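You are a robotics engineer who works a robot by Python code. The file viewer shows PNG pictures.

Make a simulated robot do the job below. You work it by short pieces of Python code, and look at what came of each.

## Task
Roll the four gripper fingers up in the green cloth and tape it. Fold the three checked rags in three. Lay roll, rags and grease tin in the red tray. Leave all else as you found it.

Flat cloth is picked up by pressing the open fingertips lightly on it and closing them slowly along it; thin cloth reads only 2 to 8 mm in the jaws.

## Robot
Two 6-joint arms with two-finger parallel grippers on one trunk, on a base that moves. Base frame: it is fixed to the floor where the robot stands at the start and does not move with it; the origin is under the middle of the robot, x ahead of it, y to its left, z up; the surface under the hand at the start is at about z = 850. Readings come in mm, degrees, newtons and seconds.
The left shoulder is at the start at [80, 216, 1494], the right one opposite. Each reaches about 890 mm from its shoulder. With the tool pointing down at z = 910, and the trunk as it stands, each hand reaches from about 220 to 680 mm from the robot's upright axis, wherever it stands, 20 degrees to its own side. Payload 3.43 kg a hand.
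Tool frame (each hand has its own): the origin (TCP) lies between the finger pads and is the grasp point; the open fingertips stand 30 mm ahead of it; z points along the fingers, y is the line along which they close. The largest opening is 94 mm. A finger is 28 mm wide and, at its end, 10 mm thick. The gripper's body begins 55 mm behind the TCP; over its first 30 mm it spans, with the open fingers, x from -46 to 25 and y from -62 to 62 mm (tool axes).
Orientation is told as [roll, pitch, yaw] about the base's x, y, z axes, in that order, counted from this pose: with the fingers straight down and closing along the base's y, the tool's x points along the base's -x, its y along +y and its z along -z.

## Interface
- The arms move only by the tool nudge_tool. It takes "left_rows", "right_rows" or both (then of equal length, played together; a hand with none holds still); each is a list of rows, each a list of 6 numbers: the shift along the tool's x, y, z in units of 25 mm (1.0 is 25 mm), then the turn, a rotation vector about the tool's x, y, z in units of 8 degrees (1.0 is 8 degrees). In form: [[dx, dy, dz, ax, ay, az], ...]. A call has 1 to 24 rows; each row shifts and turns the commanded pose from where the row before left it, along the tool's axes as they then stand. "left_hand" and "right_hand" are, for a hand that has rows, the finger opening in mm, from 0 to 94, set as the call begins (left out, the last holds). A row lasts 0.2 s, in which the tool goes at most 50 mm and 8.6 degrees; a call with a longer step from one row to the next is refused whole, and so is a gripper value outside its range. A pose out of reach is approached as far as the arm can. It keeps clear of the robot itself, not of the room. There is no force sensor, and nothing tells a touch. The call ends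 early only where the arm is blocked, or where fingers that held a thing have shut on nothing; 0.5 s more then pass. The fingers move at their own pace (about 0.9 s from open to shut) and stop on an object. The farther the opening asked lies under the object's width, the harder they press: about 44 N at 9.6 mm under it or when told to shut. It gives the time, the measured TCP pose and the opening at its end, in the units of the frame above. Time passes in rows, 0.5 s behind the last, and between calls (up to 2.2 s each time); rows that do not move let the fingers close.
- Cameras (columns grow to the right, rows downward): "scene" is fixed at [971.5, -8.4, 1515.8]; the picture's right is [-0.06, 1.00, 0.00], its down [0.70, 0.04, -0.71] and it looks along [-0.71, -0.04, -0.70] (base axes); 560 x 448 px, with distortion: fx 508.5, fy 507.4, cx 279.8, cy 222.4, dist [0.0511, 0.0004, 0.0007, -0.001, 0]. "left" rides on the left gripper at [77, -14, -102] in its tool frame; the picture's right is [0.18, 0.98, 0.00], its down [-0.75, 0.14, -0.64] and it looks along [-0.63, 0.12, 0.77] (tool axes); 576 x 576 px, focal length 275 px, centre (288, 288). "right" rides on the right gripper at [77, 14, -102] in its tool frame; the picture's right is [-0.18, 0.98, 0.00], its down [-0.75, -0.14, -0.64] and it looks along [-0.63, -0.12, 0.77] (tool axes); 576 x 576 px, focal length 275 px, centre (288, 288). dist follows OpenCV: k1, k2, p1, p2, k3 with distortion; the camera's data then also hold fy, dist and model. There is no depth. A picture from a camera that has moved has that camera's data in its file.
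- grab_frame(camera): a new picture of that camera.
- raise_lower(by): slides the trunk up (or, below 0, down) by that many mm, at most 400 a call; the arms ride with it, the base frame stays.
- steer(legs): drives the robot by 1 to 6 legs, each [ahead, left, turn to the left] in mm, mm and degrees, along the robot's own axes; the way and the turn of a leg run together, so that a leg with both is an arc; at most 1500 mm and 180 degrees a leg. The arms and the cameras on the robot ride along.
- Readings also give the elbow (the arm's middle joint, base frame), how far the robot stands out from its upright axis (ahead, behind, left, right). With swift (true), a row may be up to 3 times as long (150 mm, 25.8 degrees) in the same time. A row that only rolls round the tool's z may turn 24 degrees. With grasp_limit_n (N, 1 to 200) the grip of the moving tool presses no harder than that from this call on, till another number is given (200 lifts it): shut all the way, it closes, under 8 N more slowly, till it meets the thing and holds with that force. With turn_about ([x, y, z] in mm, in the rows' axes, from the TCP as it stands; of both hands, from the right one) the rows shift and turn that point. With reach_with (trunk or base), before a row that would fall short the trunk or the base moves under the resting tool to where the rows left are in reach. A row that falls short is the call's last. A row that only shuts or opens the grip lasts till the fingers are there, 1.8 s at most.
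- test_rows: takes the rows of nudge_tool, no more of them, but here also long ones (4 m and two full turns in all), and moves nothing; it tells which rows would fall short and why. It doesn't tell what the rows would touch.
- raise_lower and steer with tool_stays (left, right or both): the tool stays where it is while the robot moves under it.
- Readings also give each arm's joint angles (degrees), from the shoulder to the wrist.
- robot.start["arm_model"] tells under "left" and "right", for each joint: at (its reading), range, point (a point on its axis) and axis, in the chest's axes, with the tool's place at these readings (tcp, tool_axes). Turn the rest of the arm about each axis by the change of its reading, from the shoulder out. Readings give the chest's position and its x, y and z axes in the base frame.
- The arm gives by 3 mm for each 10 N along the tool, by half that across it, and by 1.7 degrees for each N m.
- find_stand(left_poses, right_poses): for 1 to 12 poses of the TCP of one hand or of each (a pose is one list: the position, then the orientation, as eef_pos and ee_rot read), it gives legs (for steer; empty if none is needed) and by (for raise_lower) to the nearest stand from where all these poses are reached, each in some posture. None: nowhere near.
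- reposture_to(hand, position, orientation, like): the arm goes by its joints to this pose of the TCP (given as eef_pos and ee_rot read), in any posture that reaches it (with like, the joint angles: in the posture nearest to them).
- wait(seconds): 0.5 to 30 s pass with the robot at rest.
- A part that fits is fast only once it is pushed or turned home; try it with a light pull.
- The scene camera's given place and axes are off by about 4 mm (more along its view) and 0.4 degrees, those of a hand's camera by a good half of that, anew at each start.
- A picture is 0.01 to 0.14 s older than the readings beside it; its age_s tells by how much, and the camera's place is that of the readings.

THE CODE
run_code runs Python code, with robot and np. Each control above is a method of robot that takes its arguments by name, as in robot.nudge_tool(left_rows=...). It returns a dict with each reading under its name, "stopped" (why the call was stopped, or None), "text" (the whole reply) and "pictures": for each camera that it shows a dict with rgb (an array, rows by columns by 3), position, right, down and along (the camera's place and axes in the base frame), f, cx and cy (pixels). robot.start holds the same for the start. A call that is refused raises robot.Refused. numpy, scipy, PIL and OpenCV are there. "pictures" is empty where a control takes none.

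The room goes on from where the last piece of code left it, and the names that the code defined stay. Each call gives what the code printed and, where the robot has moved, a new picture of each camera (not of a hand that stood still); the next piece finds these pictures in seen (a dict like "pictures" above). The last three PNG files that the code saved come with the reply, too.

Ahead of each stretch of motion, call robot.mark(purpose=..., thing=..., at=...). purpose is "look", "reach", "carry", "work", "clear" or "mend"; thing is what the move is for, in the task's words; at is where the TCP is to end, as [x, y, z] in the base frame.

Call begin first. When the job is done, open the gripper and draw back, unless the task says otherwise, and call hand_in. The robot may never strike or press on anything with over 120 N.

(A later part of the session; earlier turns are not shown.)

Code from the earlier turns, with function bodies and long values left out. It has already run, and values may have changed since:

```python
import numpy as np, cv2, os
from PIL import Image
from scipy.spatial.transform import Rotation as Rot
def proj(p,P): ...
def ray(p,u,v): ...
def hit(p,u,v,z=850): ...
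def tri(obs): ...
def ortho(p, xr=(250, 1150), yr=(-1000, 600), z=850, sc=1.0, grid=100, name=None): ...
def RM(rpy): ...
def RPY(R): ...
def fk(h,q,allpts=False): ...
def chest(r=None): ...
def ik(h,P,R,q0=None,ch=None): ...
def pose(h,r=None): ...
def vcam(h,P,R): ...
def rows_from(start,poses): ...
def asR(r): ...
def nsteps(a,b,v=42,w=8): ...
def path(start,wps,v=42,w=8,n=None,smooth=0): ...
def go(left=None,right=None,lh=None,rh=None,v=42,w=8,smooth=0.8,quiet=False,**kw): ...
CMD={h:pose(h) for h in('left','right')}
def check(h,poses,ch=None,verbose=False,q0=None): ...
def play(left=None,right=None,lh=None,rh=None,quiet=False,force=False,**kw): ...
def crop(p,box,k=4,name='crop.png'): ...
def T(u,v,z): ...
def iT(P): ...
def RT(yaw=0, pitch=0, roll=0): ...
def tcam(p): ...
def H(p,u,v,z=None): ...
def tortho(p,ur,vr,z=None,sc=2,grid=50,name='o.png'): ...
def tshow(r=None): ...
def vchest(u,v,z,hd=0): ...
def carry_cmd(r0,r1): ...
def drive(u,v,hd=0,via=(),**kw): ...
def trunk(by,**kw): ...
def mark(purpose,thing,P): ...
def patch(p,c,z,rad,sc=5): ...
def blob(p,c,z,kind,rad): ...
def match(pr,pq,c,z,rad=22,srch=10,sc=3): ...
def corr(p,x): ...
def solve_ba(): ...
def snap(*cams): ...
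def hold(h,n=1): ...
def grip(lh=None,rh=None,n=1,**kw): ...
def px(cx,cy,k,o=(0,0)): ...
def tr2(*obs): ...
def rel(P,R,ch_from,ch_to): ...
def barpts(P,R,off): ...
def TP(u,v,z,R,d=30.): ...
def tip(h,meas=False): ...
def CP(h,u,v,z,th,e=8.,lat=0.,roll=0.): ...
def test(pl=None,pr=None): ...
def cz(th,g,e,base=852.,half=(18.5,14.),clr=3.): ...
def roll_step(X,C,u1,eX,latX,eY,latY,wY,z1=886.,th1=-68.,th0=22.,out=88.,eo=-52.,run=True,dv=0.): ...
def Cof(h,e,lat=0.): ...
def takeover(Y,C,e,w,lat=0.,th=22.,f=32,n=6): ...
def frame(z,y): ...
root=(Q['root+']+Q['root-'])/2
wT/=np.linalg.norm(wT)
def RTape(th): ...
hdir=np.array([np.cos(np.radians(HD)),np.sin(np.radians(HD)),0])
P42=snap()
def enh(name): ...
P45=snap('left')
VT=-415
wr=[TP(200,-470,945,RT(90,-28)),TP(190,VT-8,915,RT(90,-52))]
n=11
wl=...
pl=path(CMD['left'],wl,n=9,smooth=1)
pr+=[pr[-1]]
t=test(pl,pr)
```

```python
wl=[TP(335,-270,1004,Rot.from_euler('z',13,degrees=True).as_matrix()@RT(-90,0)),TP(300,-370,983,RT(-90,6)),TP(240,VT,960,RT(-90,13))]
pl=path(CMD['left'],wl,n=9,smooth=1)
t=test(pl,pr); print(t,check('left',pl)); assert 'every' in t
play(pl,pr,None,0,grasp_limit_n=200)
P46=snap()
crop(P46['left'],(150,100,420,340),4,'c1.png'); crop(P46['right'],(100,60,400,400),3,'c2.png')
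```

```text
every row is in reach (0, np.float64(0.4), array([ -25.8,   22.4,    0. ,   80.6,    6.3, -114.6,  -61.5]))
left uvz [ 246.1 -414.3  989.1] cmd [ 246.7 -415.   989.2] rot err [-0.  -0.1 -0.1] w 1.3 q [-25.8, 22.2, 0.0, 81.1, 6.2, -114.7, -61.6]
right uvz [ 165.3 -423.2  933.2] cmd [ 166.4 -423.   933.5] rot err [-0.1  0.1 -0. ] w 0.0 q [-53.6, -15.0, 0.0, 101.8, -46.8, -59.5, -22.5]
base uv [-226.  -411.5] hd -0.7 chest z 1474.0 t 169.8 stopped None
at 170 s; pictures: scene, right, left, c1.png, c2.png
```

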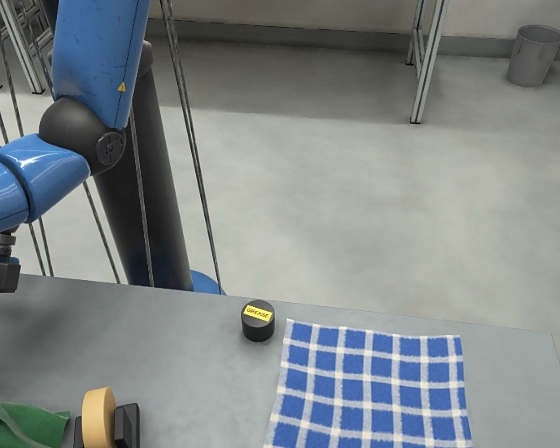

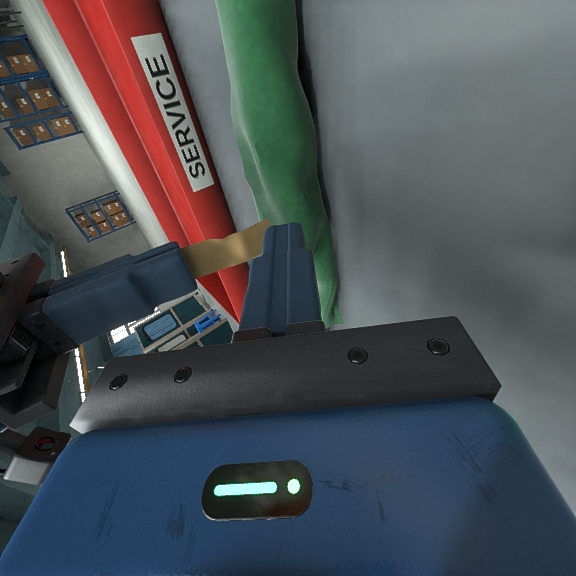

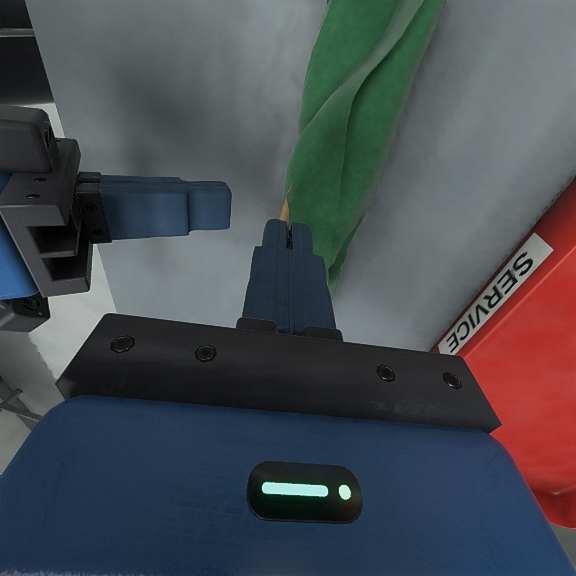

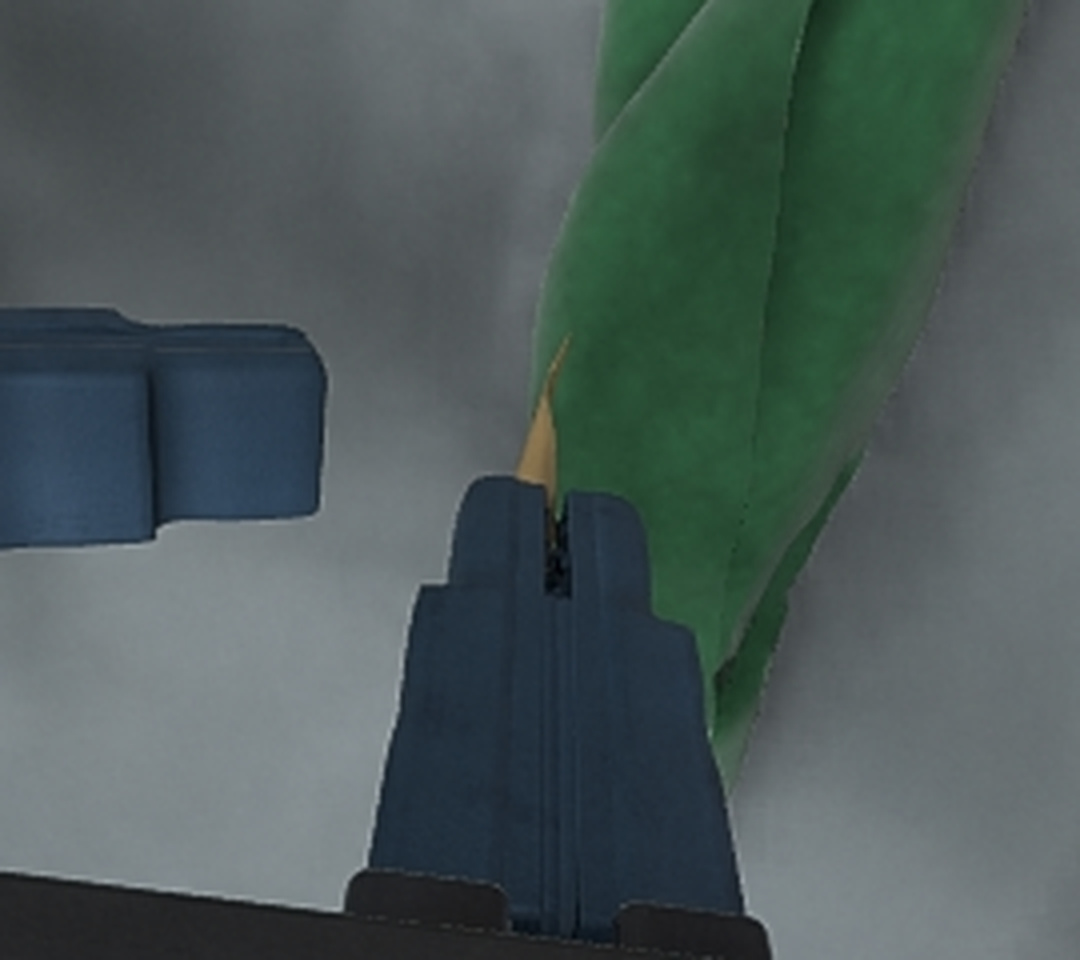

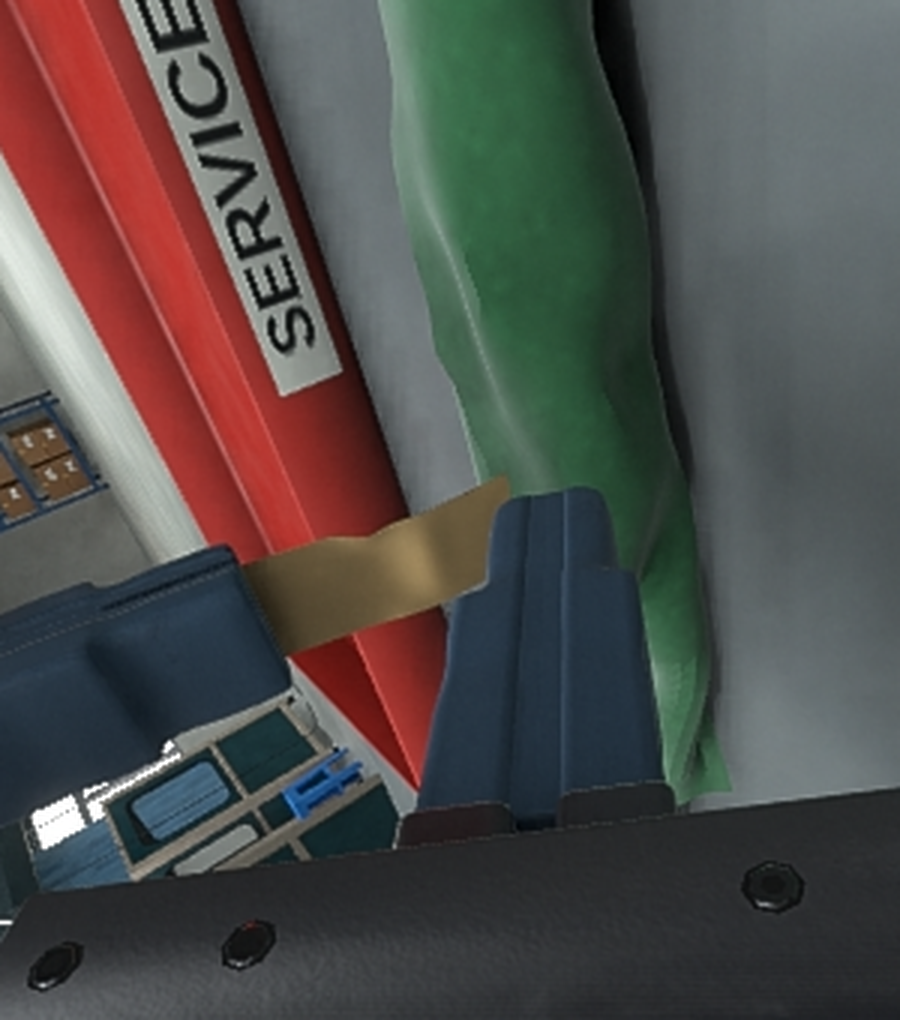

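```python
def greenmask(p):
    im=p['rgb'].astype(int); return (im[...,1]-im[...,0]>14)&(im[...,1]-im[...,2]>8)
def section(views,v,ur=(200,310),zr=(845,915),sc=8):
    us=np.arange(ur[0],ur[1],1/sc); zs=np.arange(zr[1],zr[0],-1/sc); U,Z=np.meshgrid(us,zs); acc=np.zeros(U.shape)
    for p in views:
        uv=np.nan_to_num(proj(tcam(p),np.stack([U,np.full_like(U,v),Z],-1)),nan=-9).astype(np.float32)
        acc+=cv2.remap(greenmask(p).astype(np.float32),uv[...,0],uv[...,1],cv2.INTER_LINEAR)
    im=np.repeat((acc/len(views)*230).astype(np.uint8)[...,None],3,-1).copy()
    for u in range(ur[0],ur[1],10): cv2.line(im,((u-ur[0])*sc,0),((u-ur[0])*sc,im.shape[0]),(200,160,0),1); cv2.putText(im,str(u),((u-ur[0])*sc+2,12),0,.4,(255,80,80),1)
    for z in range(850,zr[1],10): cv2.line(im,(0,(zr[1]-z)*sc),(im.shape[1],(zr[1]-z)*sc),(200,160,0),1); cv2.putText(im,str(z),(2,(zr[1]-z)*sc-2),0,.4,(255,80,80),1)
    return im
vs=[P46['left'],P46['right'],P42['right'],P42['left'],P45['left']]
Image.fromarray(np.vstack([section(vs,-400),section(vs,-425)])).save('sec.png')
tortho(P46['left'],(190,310),(-480,-330),z=888,sc=7,grid=10,name='o1.png')
tortho(P42['left'],(190,310),(-480,-330),z=888,sc=7,grid=10,name='o2.png')
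```

```text
at 170 s; pictures: sec.png, o1.png, o2.png
```

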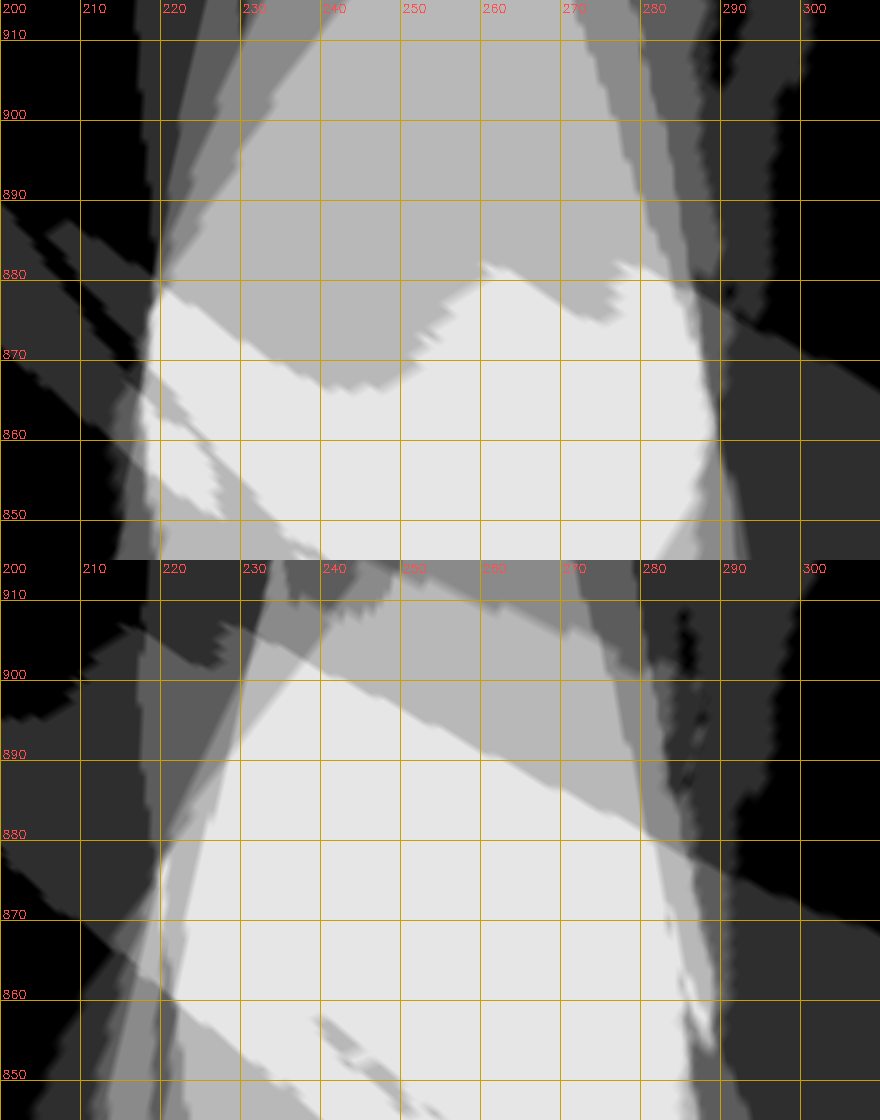

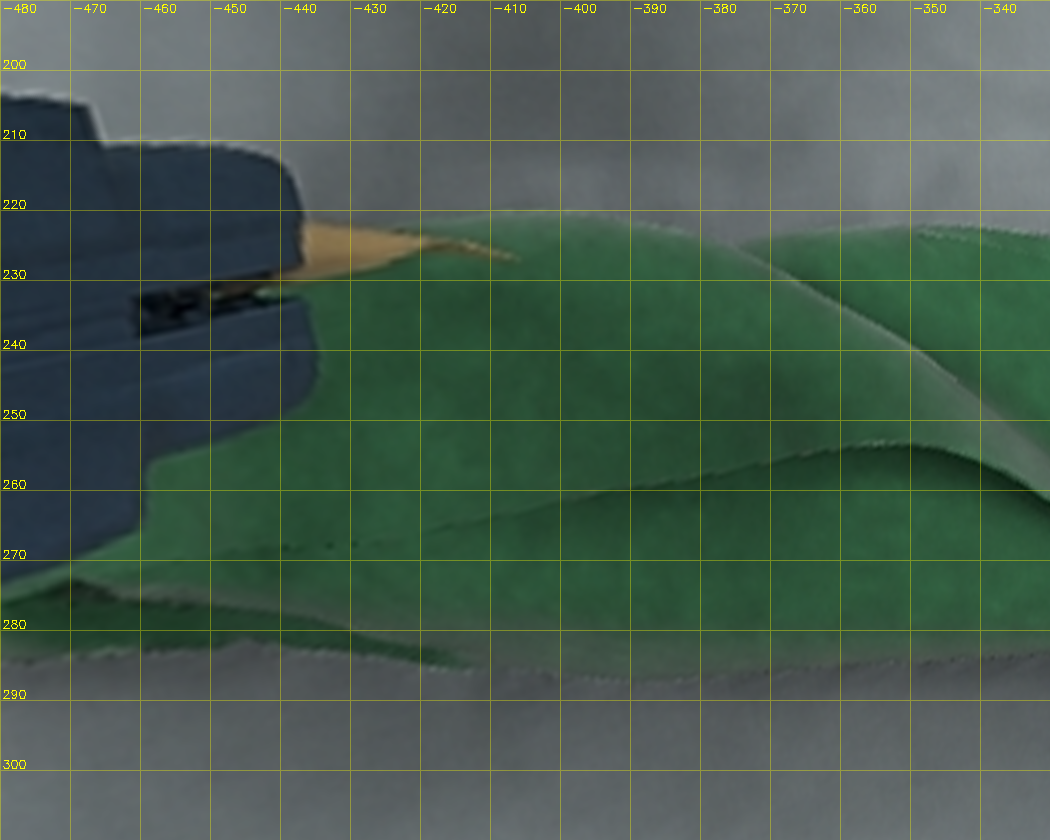

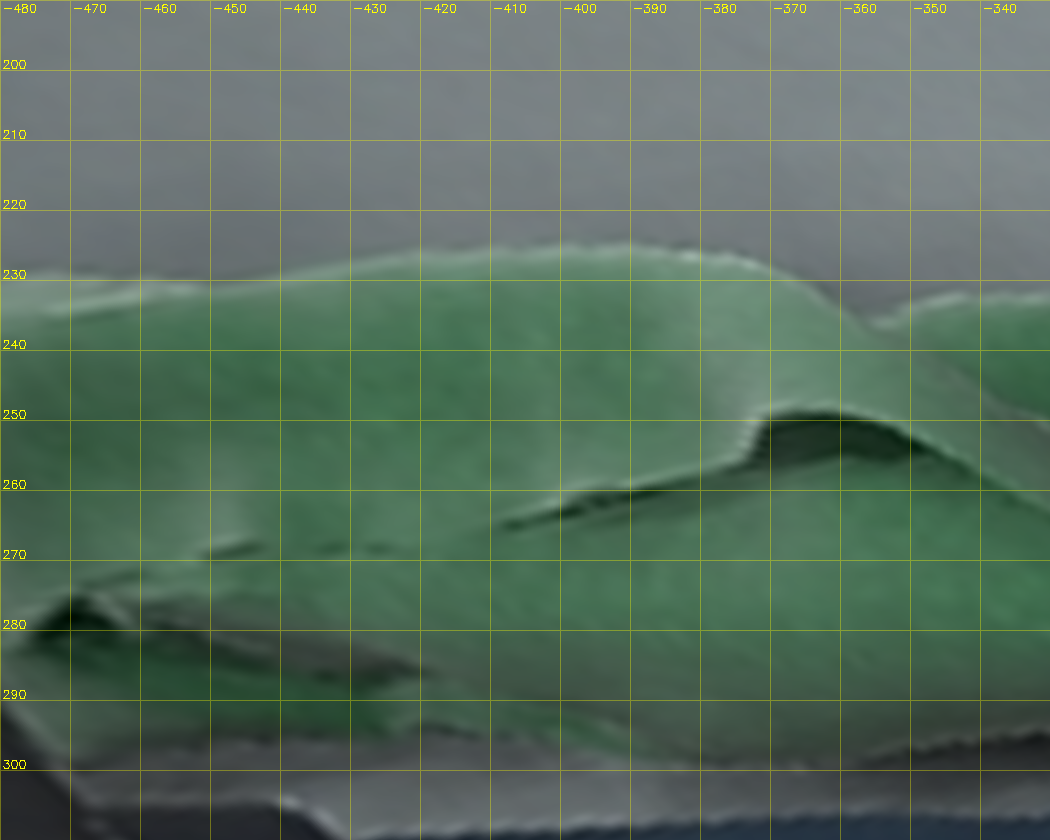

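```python
VT=-411
mark('work','tape',TP(283,VT,905,RT(-90,32))[0])
pl=[TP(u,v,z,RT(-90,t)) for u,v,z,t in[(238,-413,949,16),(242,VT,941,19),(250,VT,937,22),(258,VT,932,24),(266,VT,926,26),(273,VT,919,28),(279,VT,911,30),(283,VT,904,32)]]
pr=path(CMD['right'],[TP(205,VT,912,RT(90,-52))],n=8)
t=test(pl,pr); print(t,check('left',pl)); assert 'every' in t
play(pl,pr)
P47=snap()
crop(P47['left'],(150,100,420,340),4,'c1.png'); crop(P47['right'],(150,100,370,340),4,'c2.png')
```

```text
left hand would fall short: row 8 (row 8: the arm is stretched; short by 9.0 mm and 2.0 degrees; the last pose is in reach with the trunk moved by -50.0 mm; with reach_with the robot looks for a place from which the rows are in reach) (11.1, np.float64(0.8), array([-20.5,  52.1,   0. ,  12.5,  11. , -92.5, -70.9]))
Traceback (most recent call last):
  File "code69", line 6, in <module>
    t=test(pl,pr); print(t,check('left',pl)); assert 'every' in t
                                                     ^^^^^^^^^^^^
AssertionError
at 170 s; pictures: scene
```

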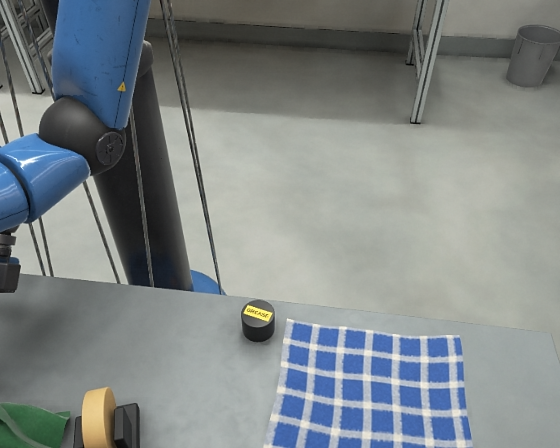

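```python
pl=[TP(u,v,z,RT(-90,t)) for u,v,z,t in[(238,-413,949,16),(242,VT,941,19),(250,VT,937,22),(258,VT,932,24),(266,VT,926,25),(273,VT,919,25),(278,VT,912,25),(281,VT,905,24)]]
t=test(pl,pr); print(t,check('left',pl)); assert 'every' in t
play(pl,pr)
P47=snap()
crop(P47['left'],(150,100,420,340),4,'c1.png'); crop(P47['right'],(150,100,370,340),4,'c2.png')
```

```text
every row is in reach (0, np.float64(0.8), array([ -21.6,   40. ,    0. ,   38.3,    9. , -100.6,  -67.8]))
left uvz [ 293.1 -409.9  932.2] cmd [ 293.2 -411.   932.4] rot err [0.  0.1 0.2] w 1.3 q [-21.5, 39.8, 0.0, 38.7, 9.1, -100.8, -67.6]
right uvz [ 180.4 -411.   930.7] cmd [ 181.4 -411.   930.5] rot err [-0.1  0.2 -0. ] w 0.0 q [-52.6, -12.1, 0.0, 98.9, -46.4, -58.8, -23.4]
base uv [-226.  -411.5] hd -0.7 chest z 1474.0 t 171.8 stopped None
at 172 s; pictures: scene, right, left, c1.png, c2.png
```

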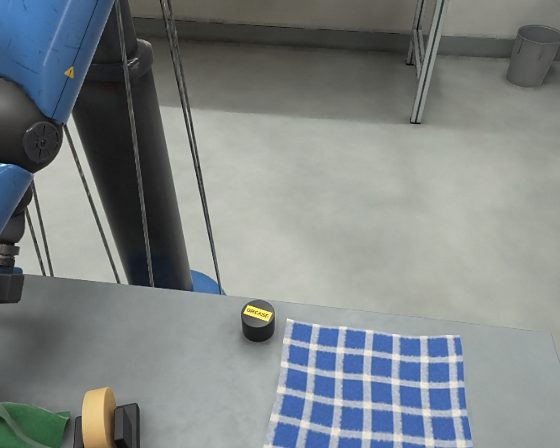

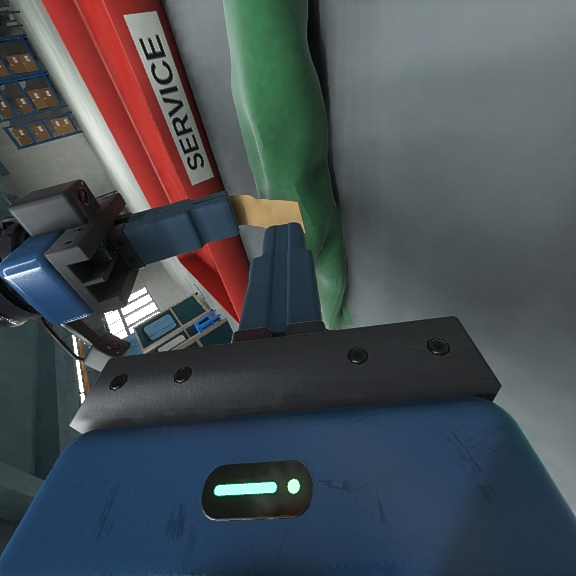

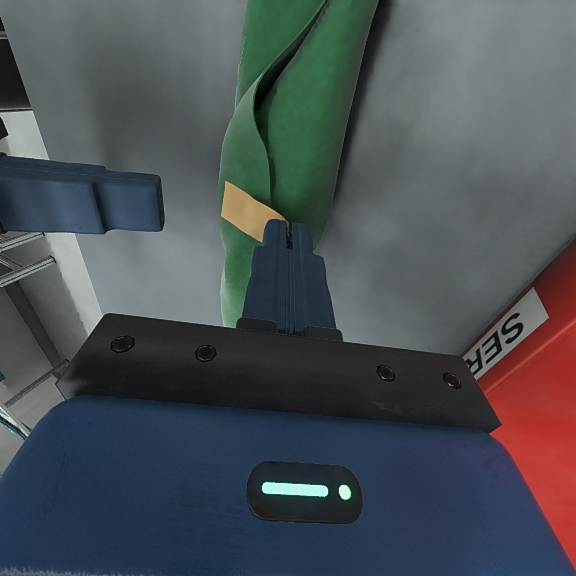

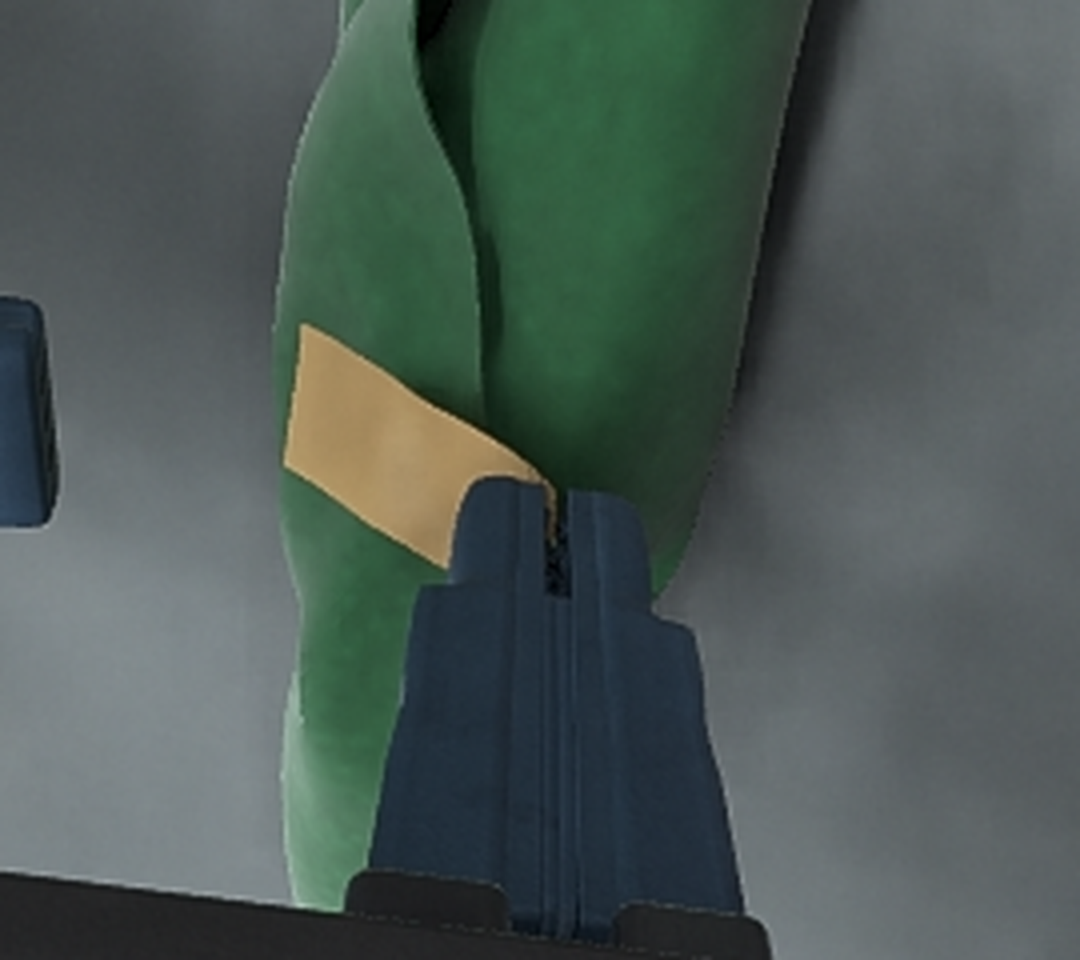

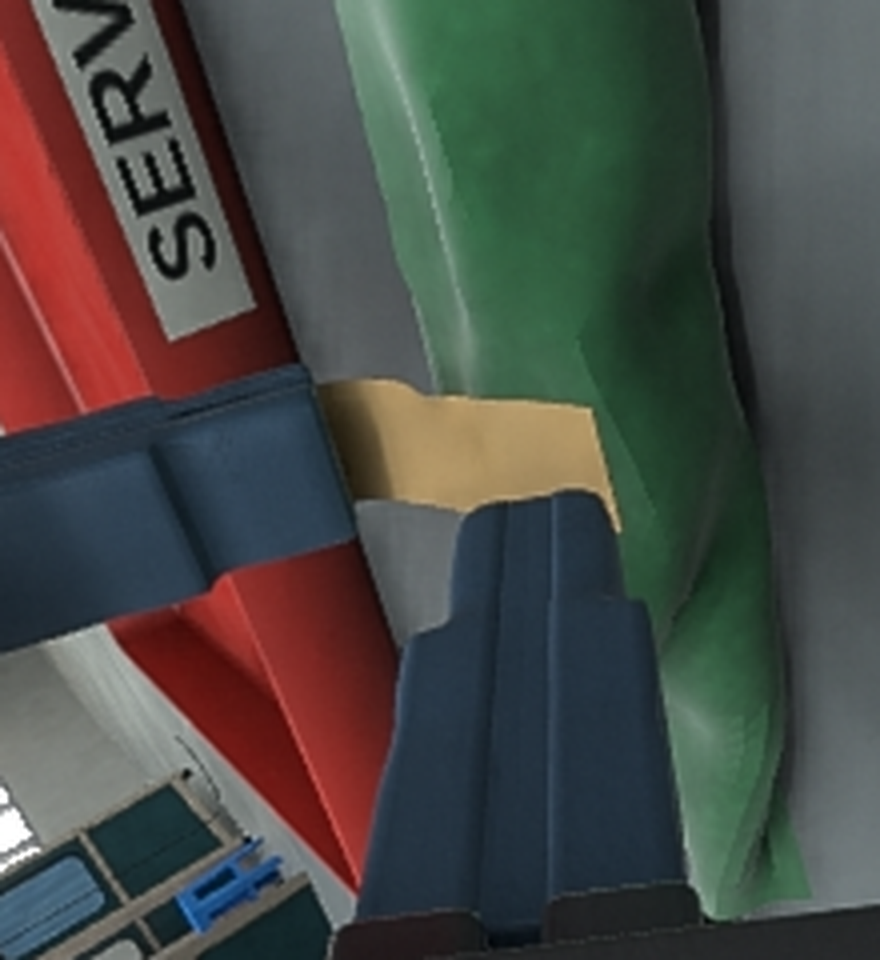

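```python
for a,b in[((303,325),(620,530)),((286,464),(590,408))]:
    print(tr2((P47['left'],px(*a,4,(150,100))),(P47['right'],px(*b,4,(150,100)))))
pr=path(CMD['right'],[TP(236,VT,906,RT(90,-50))+(16,),TP(246,VT,892,RT(90,-50))+(7,)])
t=test(None,pr); print(t); assert 'every' in t
play(None,pr)
P48=snap()
crop(P48['left'],(150,100,420,340),4,'c1.png'); crop(P48['right'],(150,100,370,340),4,'c2.png')
```

```text
(array([ 226.6, -398.7,  882.1]), array([0., 0.]))
(array([ 226. , -421.8,  884.4]), array([0.1, 0.1]))
every row is in reach
left uvz [ 293.1 -410.1  932.2] cmd [ 293.2 -411.   932.4] rot err [-0.   0.   0.2] w 1.3 q [-21.5, 39.7, 0.0, 39.0, 9.1, -100.8, -67.6]
right uvz [ 222.4 -410.9  911.3] cmd [ 223.  -411.   911.3] rot err [0.  0.1 0. ] w 0.0 q [-45.7, -6.9, 0.0, 91.5, -42.5, -53.2, -28.5]
base uv [-226.  -411.5] hd -0.7 chest z 1474.0 t 173.4 stopped None
at 175 s; pictures: scene, right, c1.png, c2.png
```

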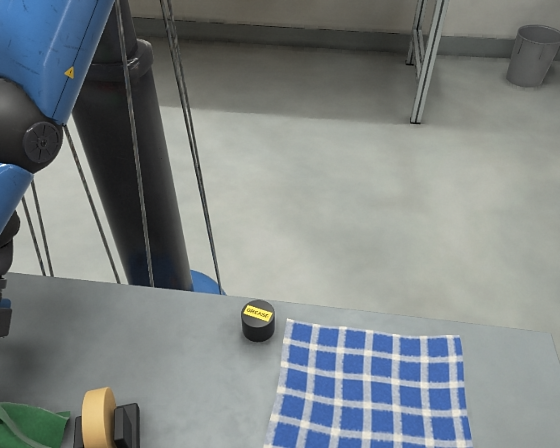

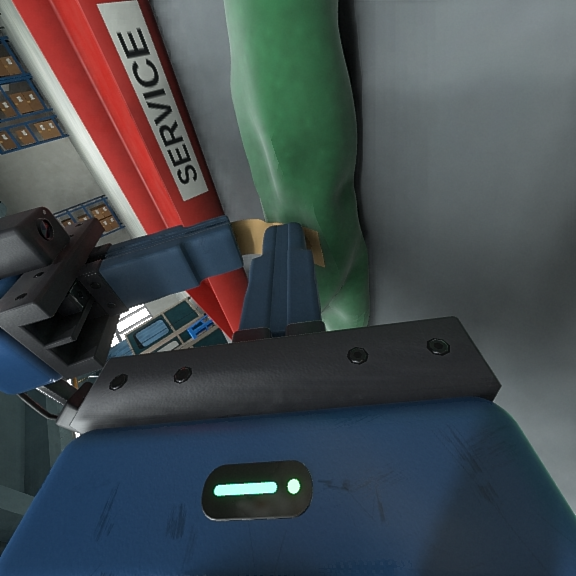

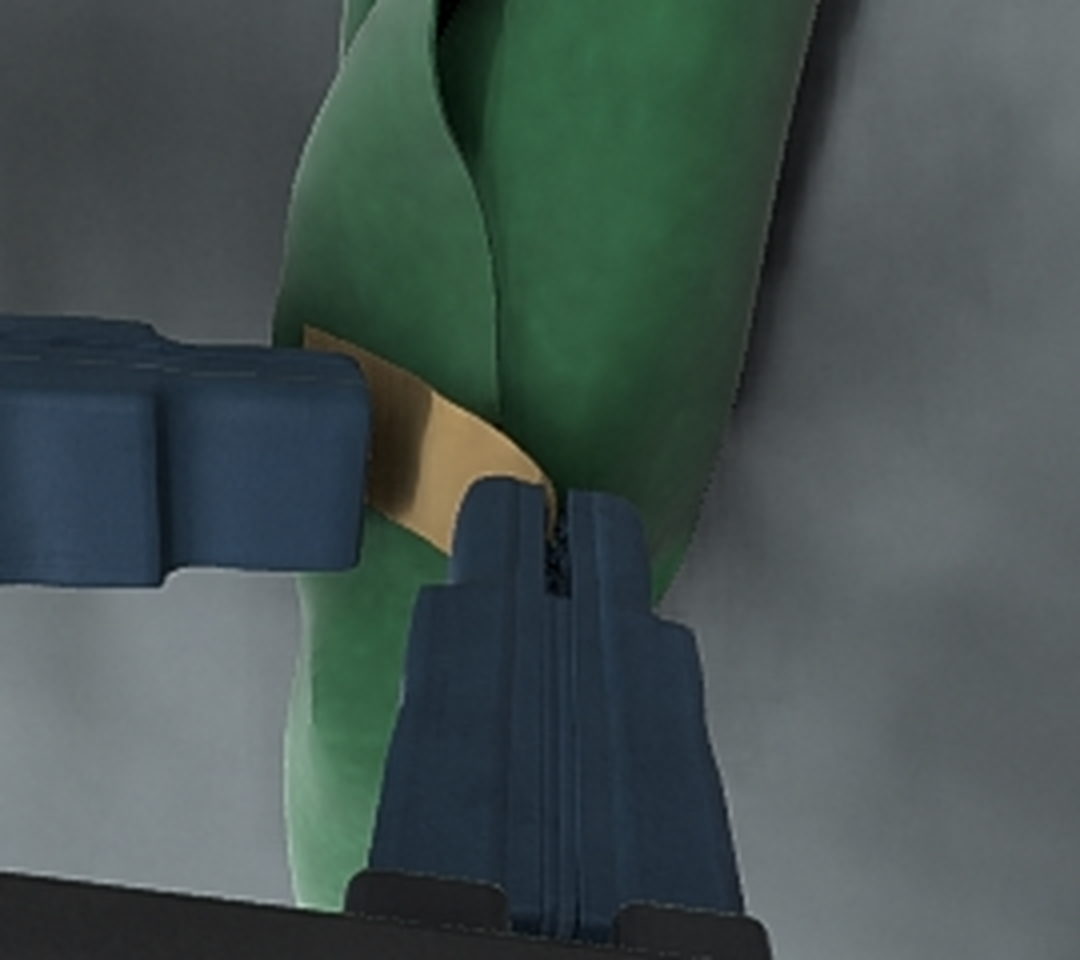

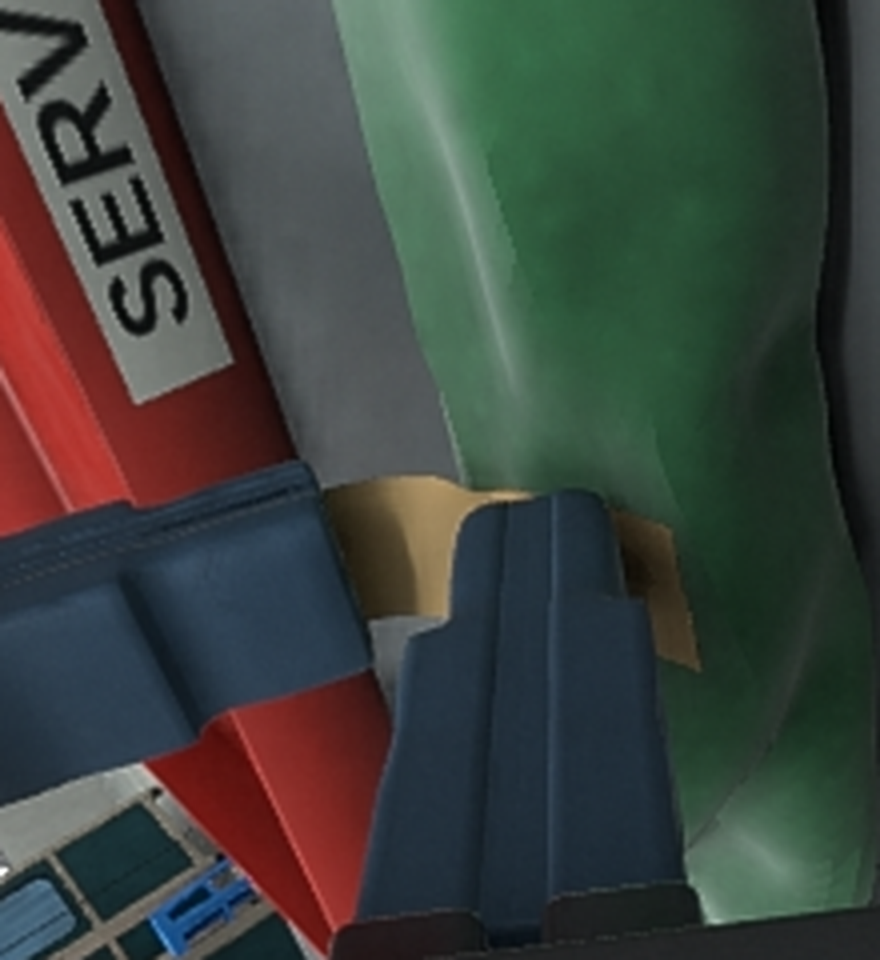

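```python
pl=[TP(u,VT,z,RT(-90,t)) for u,z,t in[(281,904,24),(282,899,23),(282,894,22),(281,889,21),(280,885,20)]]
pr=[TP(246,VT,z,RT(90,-50)) for z in(890,888,887.5,887.5,887.5)]
t=test(pl,pr); print(t); assert 'every' in t
play(pl,pr)
P49=snap()
crop(P49['left'],(150,100,420,340),4,'c1.png'); crop(P49['right'],(150,100,370,340),4,'c2.png')
```

```text
every row is in reach
left uvz [ 289.5 -410.4  913.7] cmd [ 290.3 -411.   913.2] rot err [-0.4  0.1  0.2] w 1.3 q [-22.1, 36.3, 0.0, 42.6, 8.1, -97.2, -67.3]
right uvz [ 221.2 -411.1  908.2] cmd [ 223.  -411.   906.8] rot err [-0.1 -0.1  0. ] w 0.0 q [-45.9, -6.8, 0.0, 90.8, -43.1, -52.8, -27.7]
base uv [-226.  -411.5] hd -0.7 chest z 1474.0 t 179.2 stopped None
at 181 s; pictures: scene, right, left, c1.png, c2.png
```

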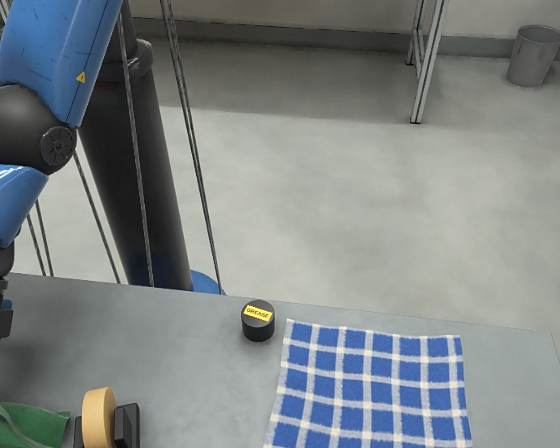

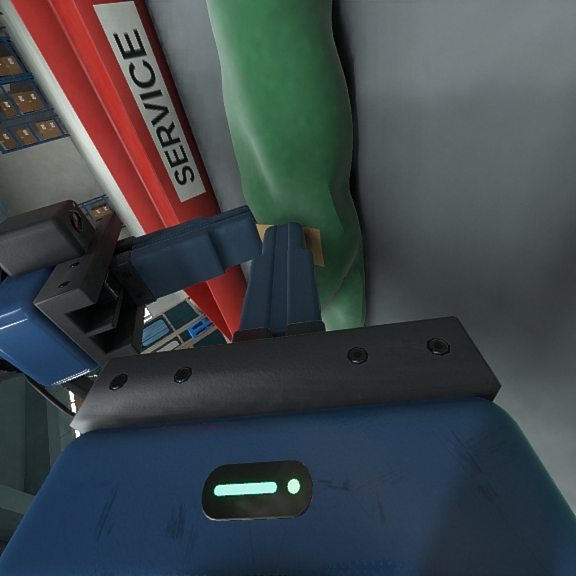

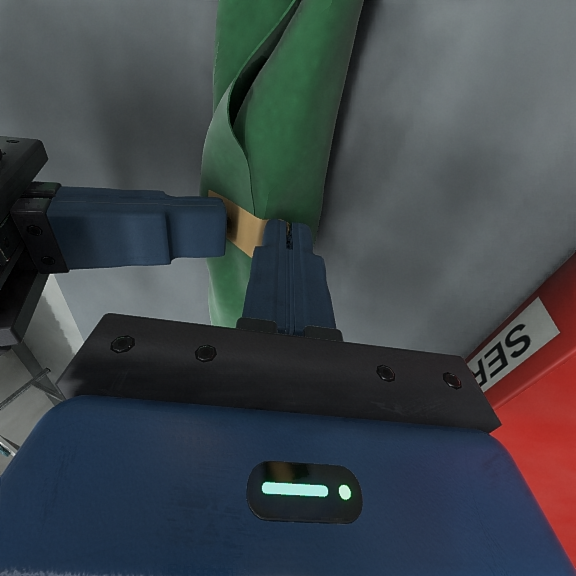

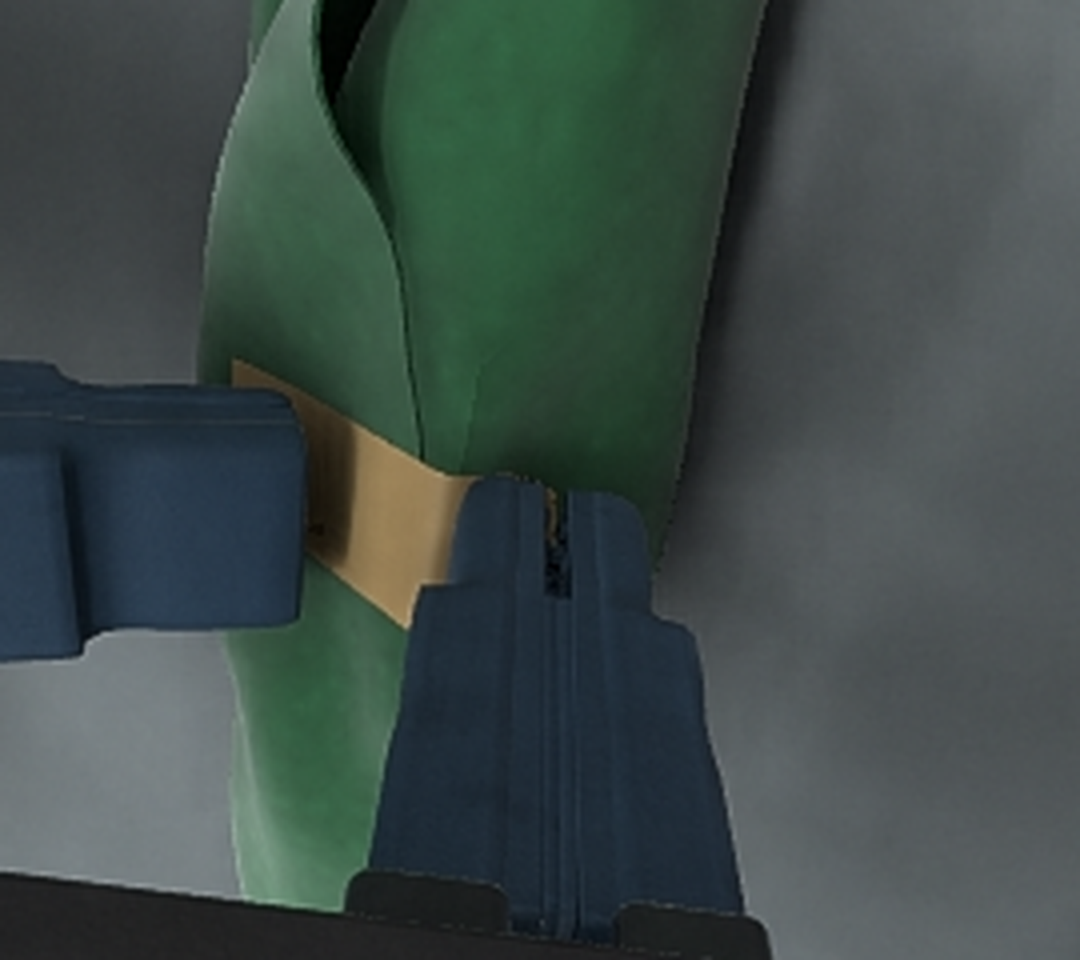

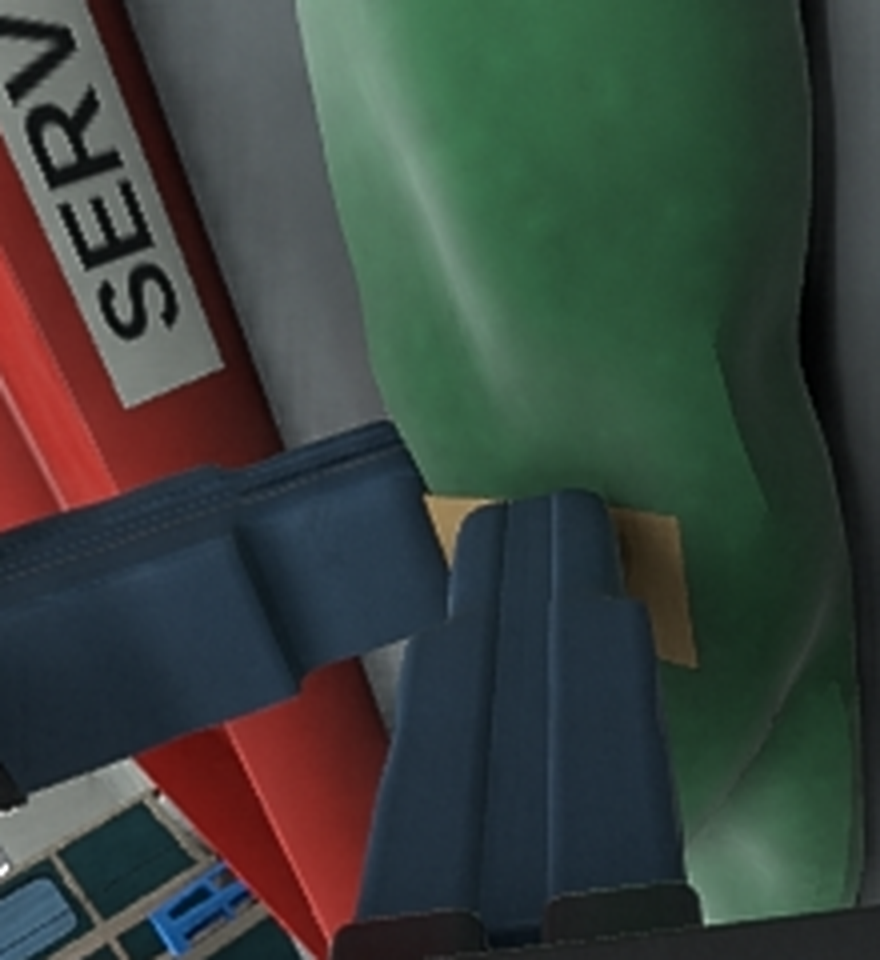

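```python
def CN(u,z,th,w):
    "left pose with the near jaw's outer tip corner at u,z"
    t=np.radians(th); return TP(u+(w/2+11)*np.cos(t),VT,z-(w/2+11)*np.sin(t),RT(-90,th))
pl=[TP(279,VT,882.5,RT(-90,20))]*2
play(pl,None)
pl=[CN(269,888,19,10),CN(269.5,888,18,20),CN(273,886,17,20),CN(277,883,16,20),CN(280,878,16,20),CN(281,873,16,20),CN(277,871,16,20),CN(276,871,16,20)]
t=test(pl); print(t); assert 'every' in t
play(pl,None,20)
P50=snap()
crop(P50['left'],(150,100,420,340),4,'c1.png'); crop(P50['right'],(150,100,370,340),4,'c2.png')
```

```text
left uvz [ 289.  -410.5  911. ] cmd [ 289.3 -411.   910.7] rot err [-0.4  0.1  0.3] w 1.3 q [-22.1, 36.4, 0.0, 41.8, 8.1, -96.6, -67.4]
right uvz [ 221.1 -411.3  908. ] cmd [ 223.  -411.   906.8] rot err [-0.1 -0.1  0. ] w 0.0 q [-45.9, -6.9, 0.0, 90.8, -43.1, -52.8, -27.8]
base uv [-225.9 -411.4] hd -0.7 chest z 1474.0 t 183.9 stopped None
every row is in reach
left uvz [ 304.8 -410.7  895.1] cmd [ 304.5 -411.   894. ] rot err [-0.4  0.   0.3] w 20.2 q [-22.0, 38.3, 0.0, 36.2, 6.5, -89.2, -67.9]
right uvz [ 221.2 -411.1  908. ] cmd [ 223.  -411.   906.8] rot err [-0.1  0.   0.1] w 0.0 q [-45.9, -6.9, 0.0, 90.8, -43.0, -52.8, -27.8]
base uv [-225.9 -411.4] hd -0.7 chest z 1474.0 t 186.6 stopped None
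at 188 s; pictures: scene, left, c1.png, c2.png
```

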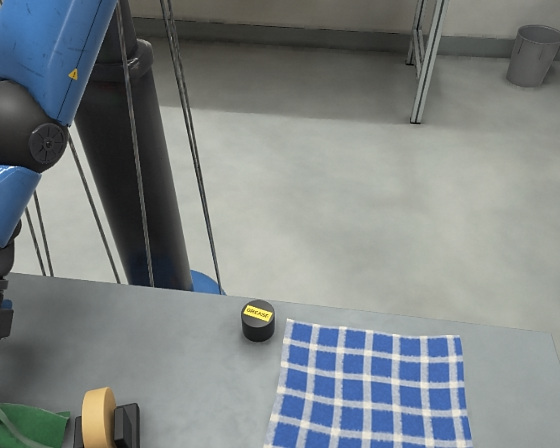

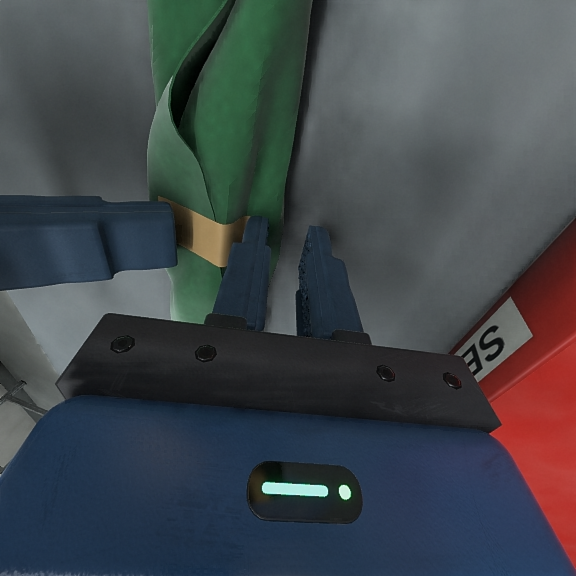

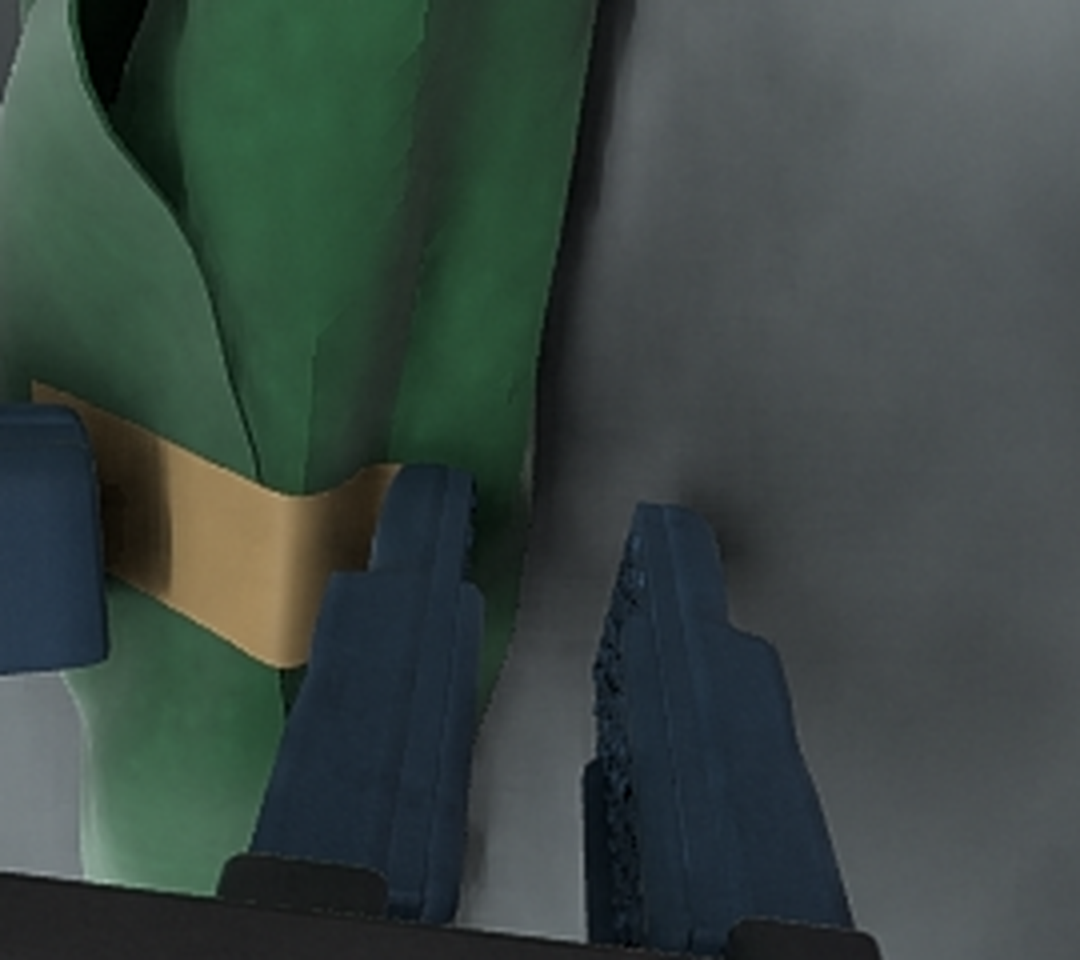

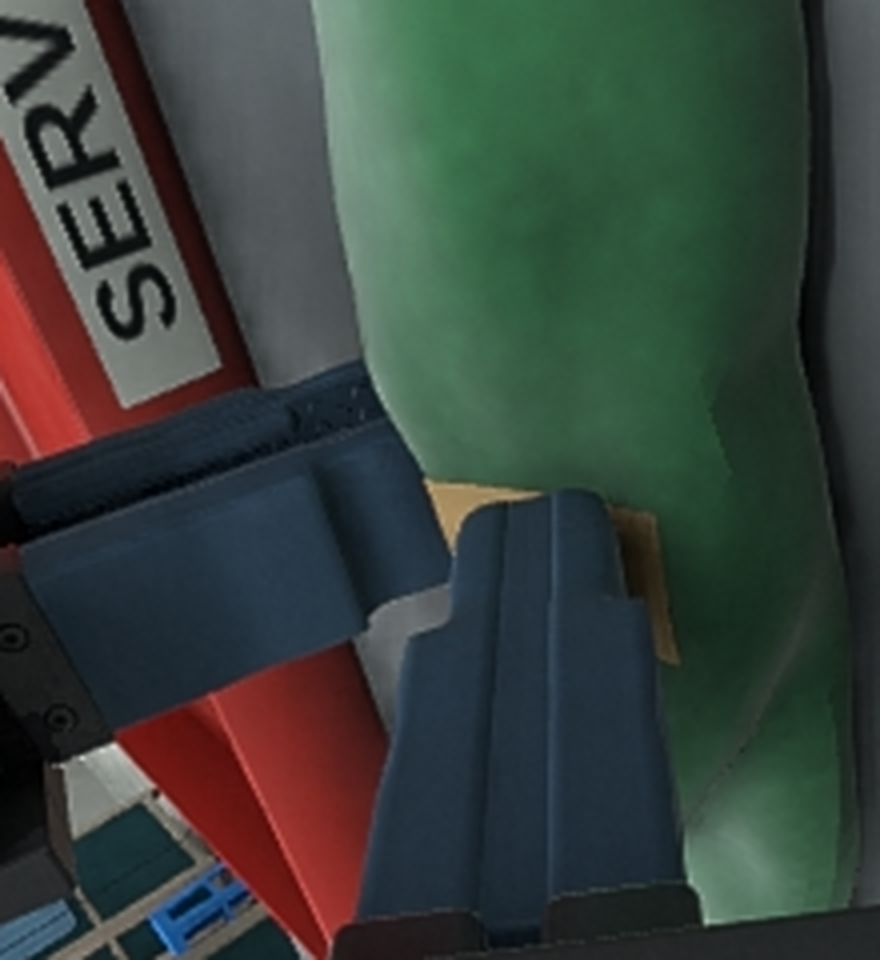

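```python
mark('clear','tape',T(290,-300,1000))
pl=path(CMD['left'],[CN(286,880,14,20)+(10,),CN(285,915,8,20)+(20,),TP(290,-330,960,RT(-90,0)),TP(270,-290,975,RT(-90,0,-12))],smooth=.5)
pr=path(CMD['right'],[TP(238,VT,905,RT(90,-50))+(8,),TP(228,VT-10,925,RT(90,-45))+(12,),TP(248,-424,935,RT(90,0))],smooth=.5)
n=max(len(pl),len(pr)); pl+=[pl[-1]]*(n-len(pl)); pr+=[pr[-1]]*(n-len(pr))
t=test(pl,pr); print(t,len(pl)); assert 'every' in t
play(pl,pr,None,84)
P51=snap()
crop(P51['left'],(150,100,420,340),4,'c1.png'); crop(P51['right'],(170,60,400,340),4,'c2.png')
tortho(P51['right'],(190,310),(-500,-330),z=884,sc=6,grid=10,name='o1.png')
```

```text
every row is in reach 11
left uvz [ 269.5 -282.9 1003.3] cmd [ 270.  -283.8 1004.3] rot err [ 0.2 -0.1  0.2] w 20.3 q [-5.5, 11.2, 0.0, 99.8, 12.4, -109.0, -79.3]
right uvz [ 247.6 -423.4  964.9] cmd [ 248. -424.  965.] rot err [-0.1  0.2  0.2] w 84.2 q [-27.8, 15.1, 0.0, 88.1, 0.0, -103.4, -63.1]
base uv [-225.9 -411.4] hd -0.7 chest z 1474.0 t 191.7 stopped None
at 192 s; pictures: scene, right, left, c1.png, c2.png, o1.png
```

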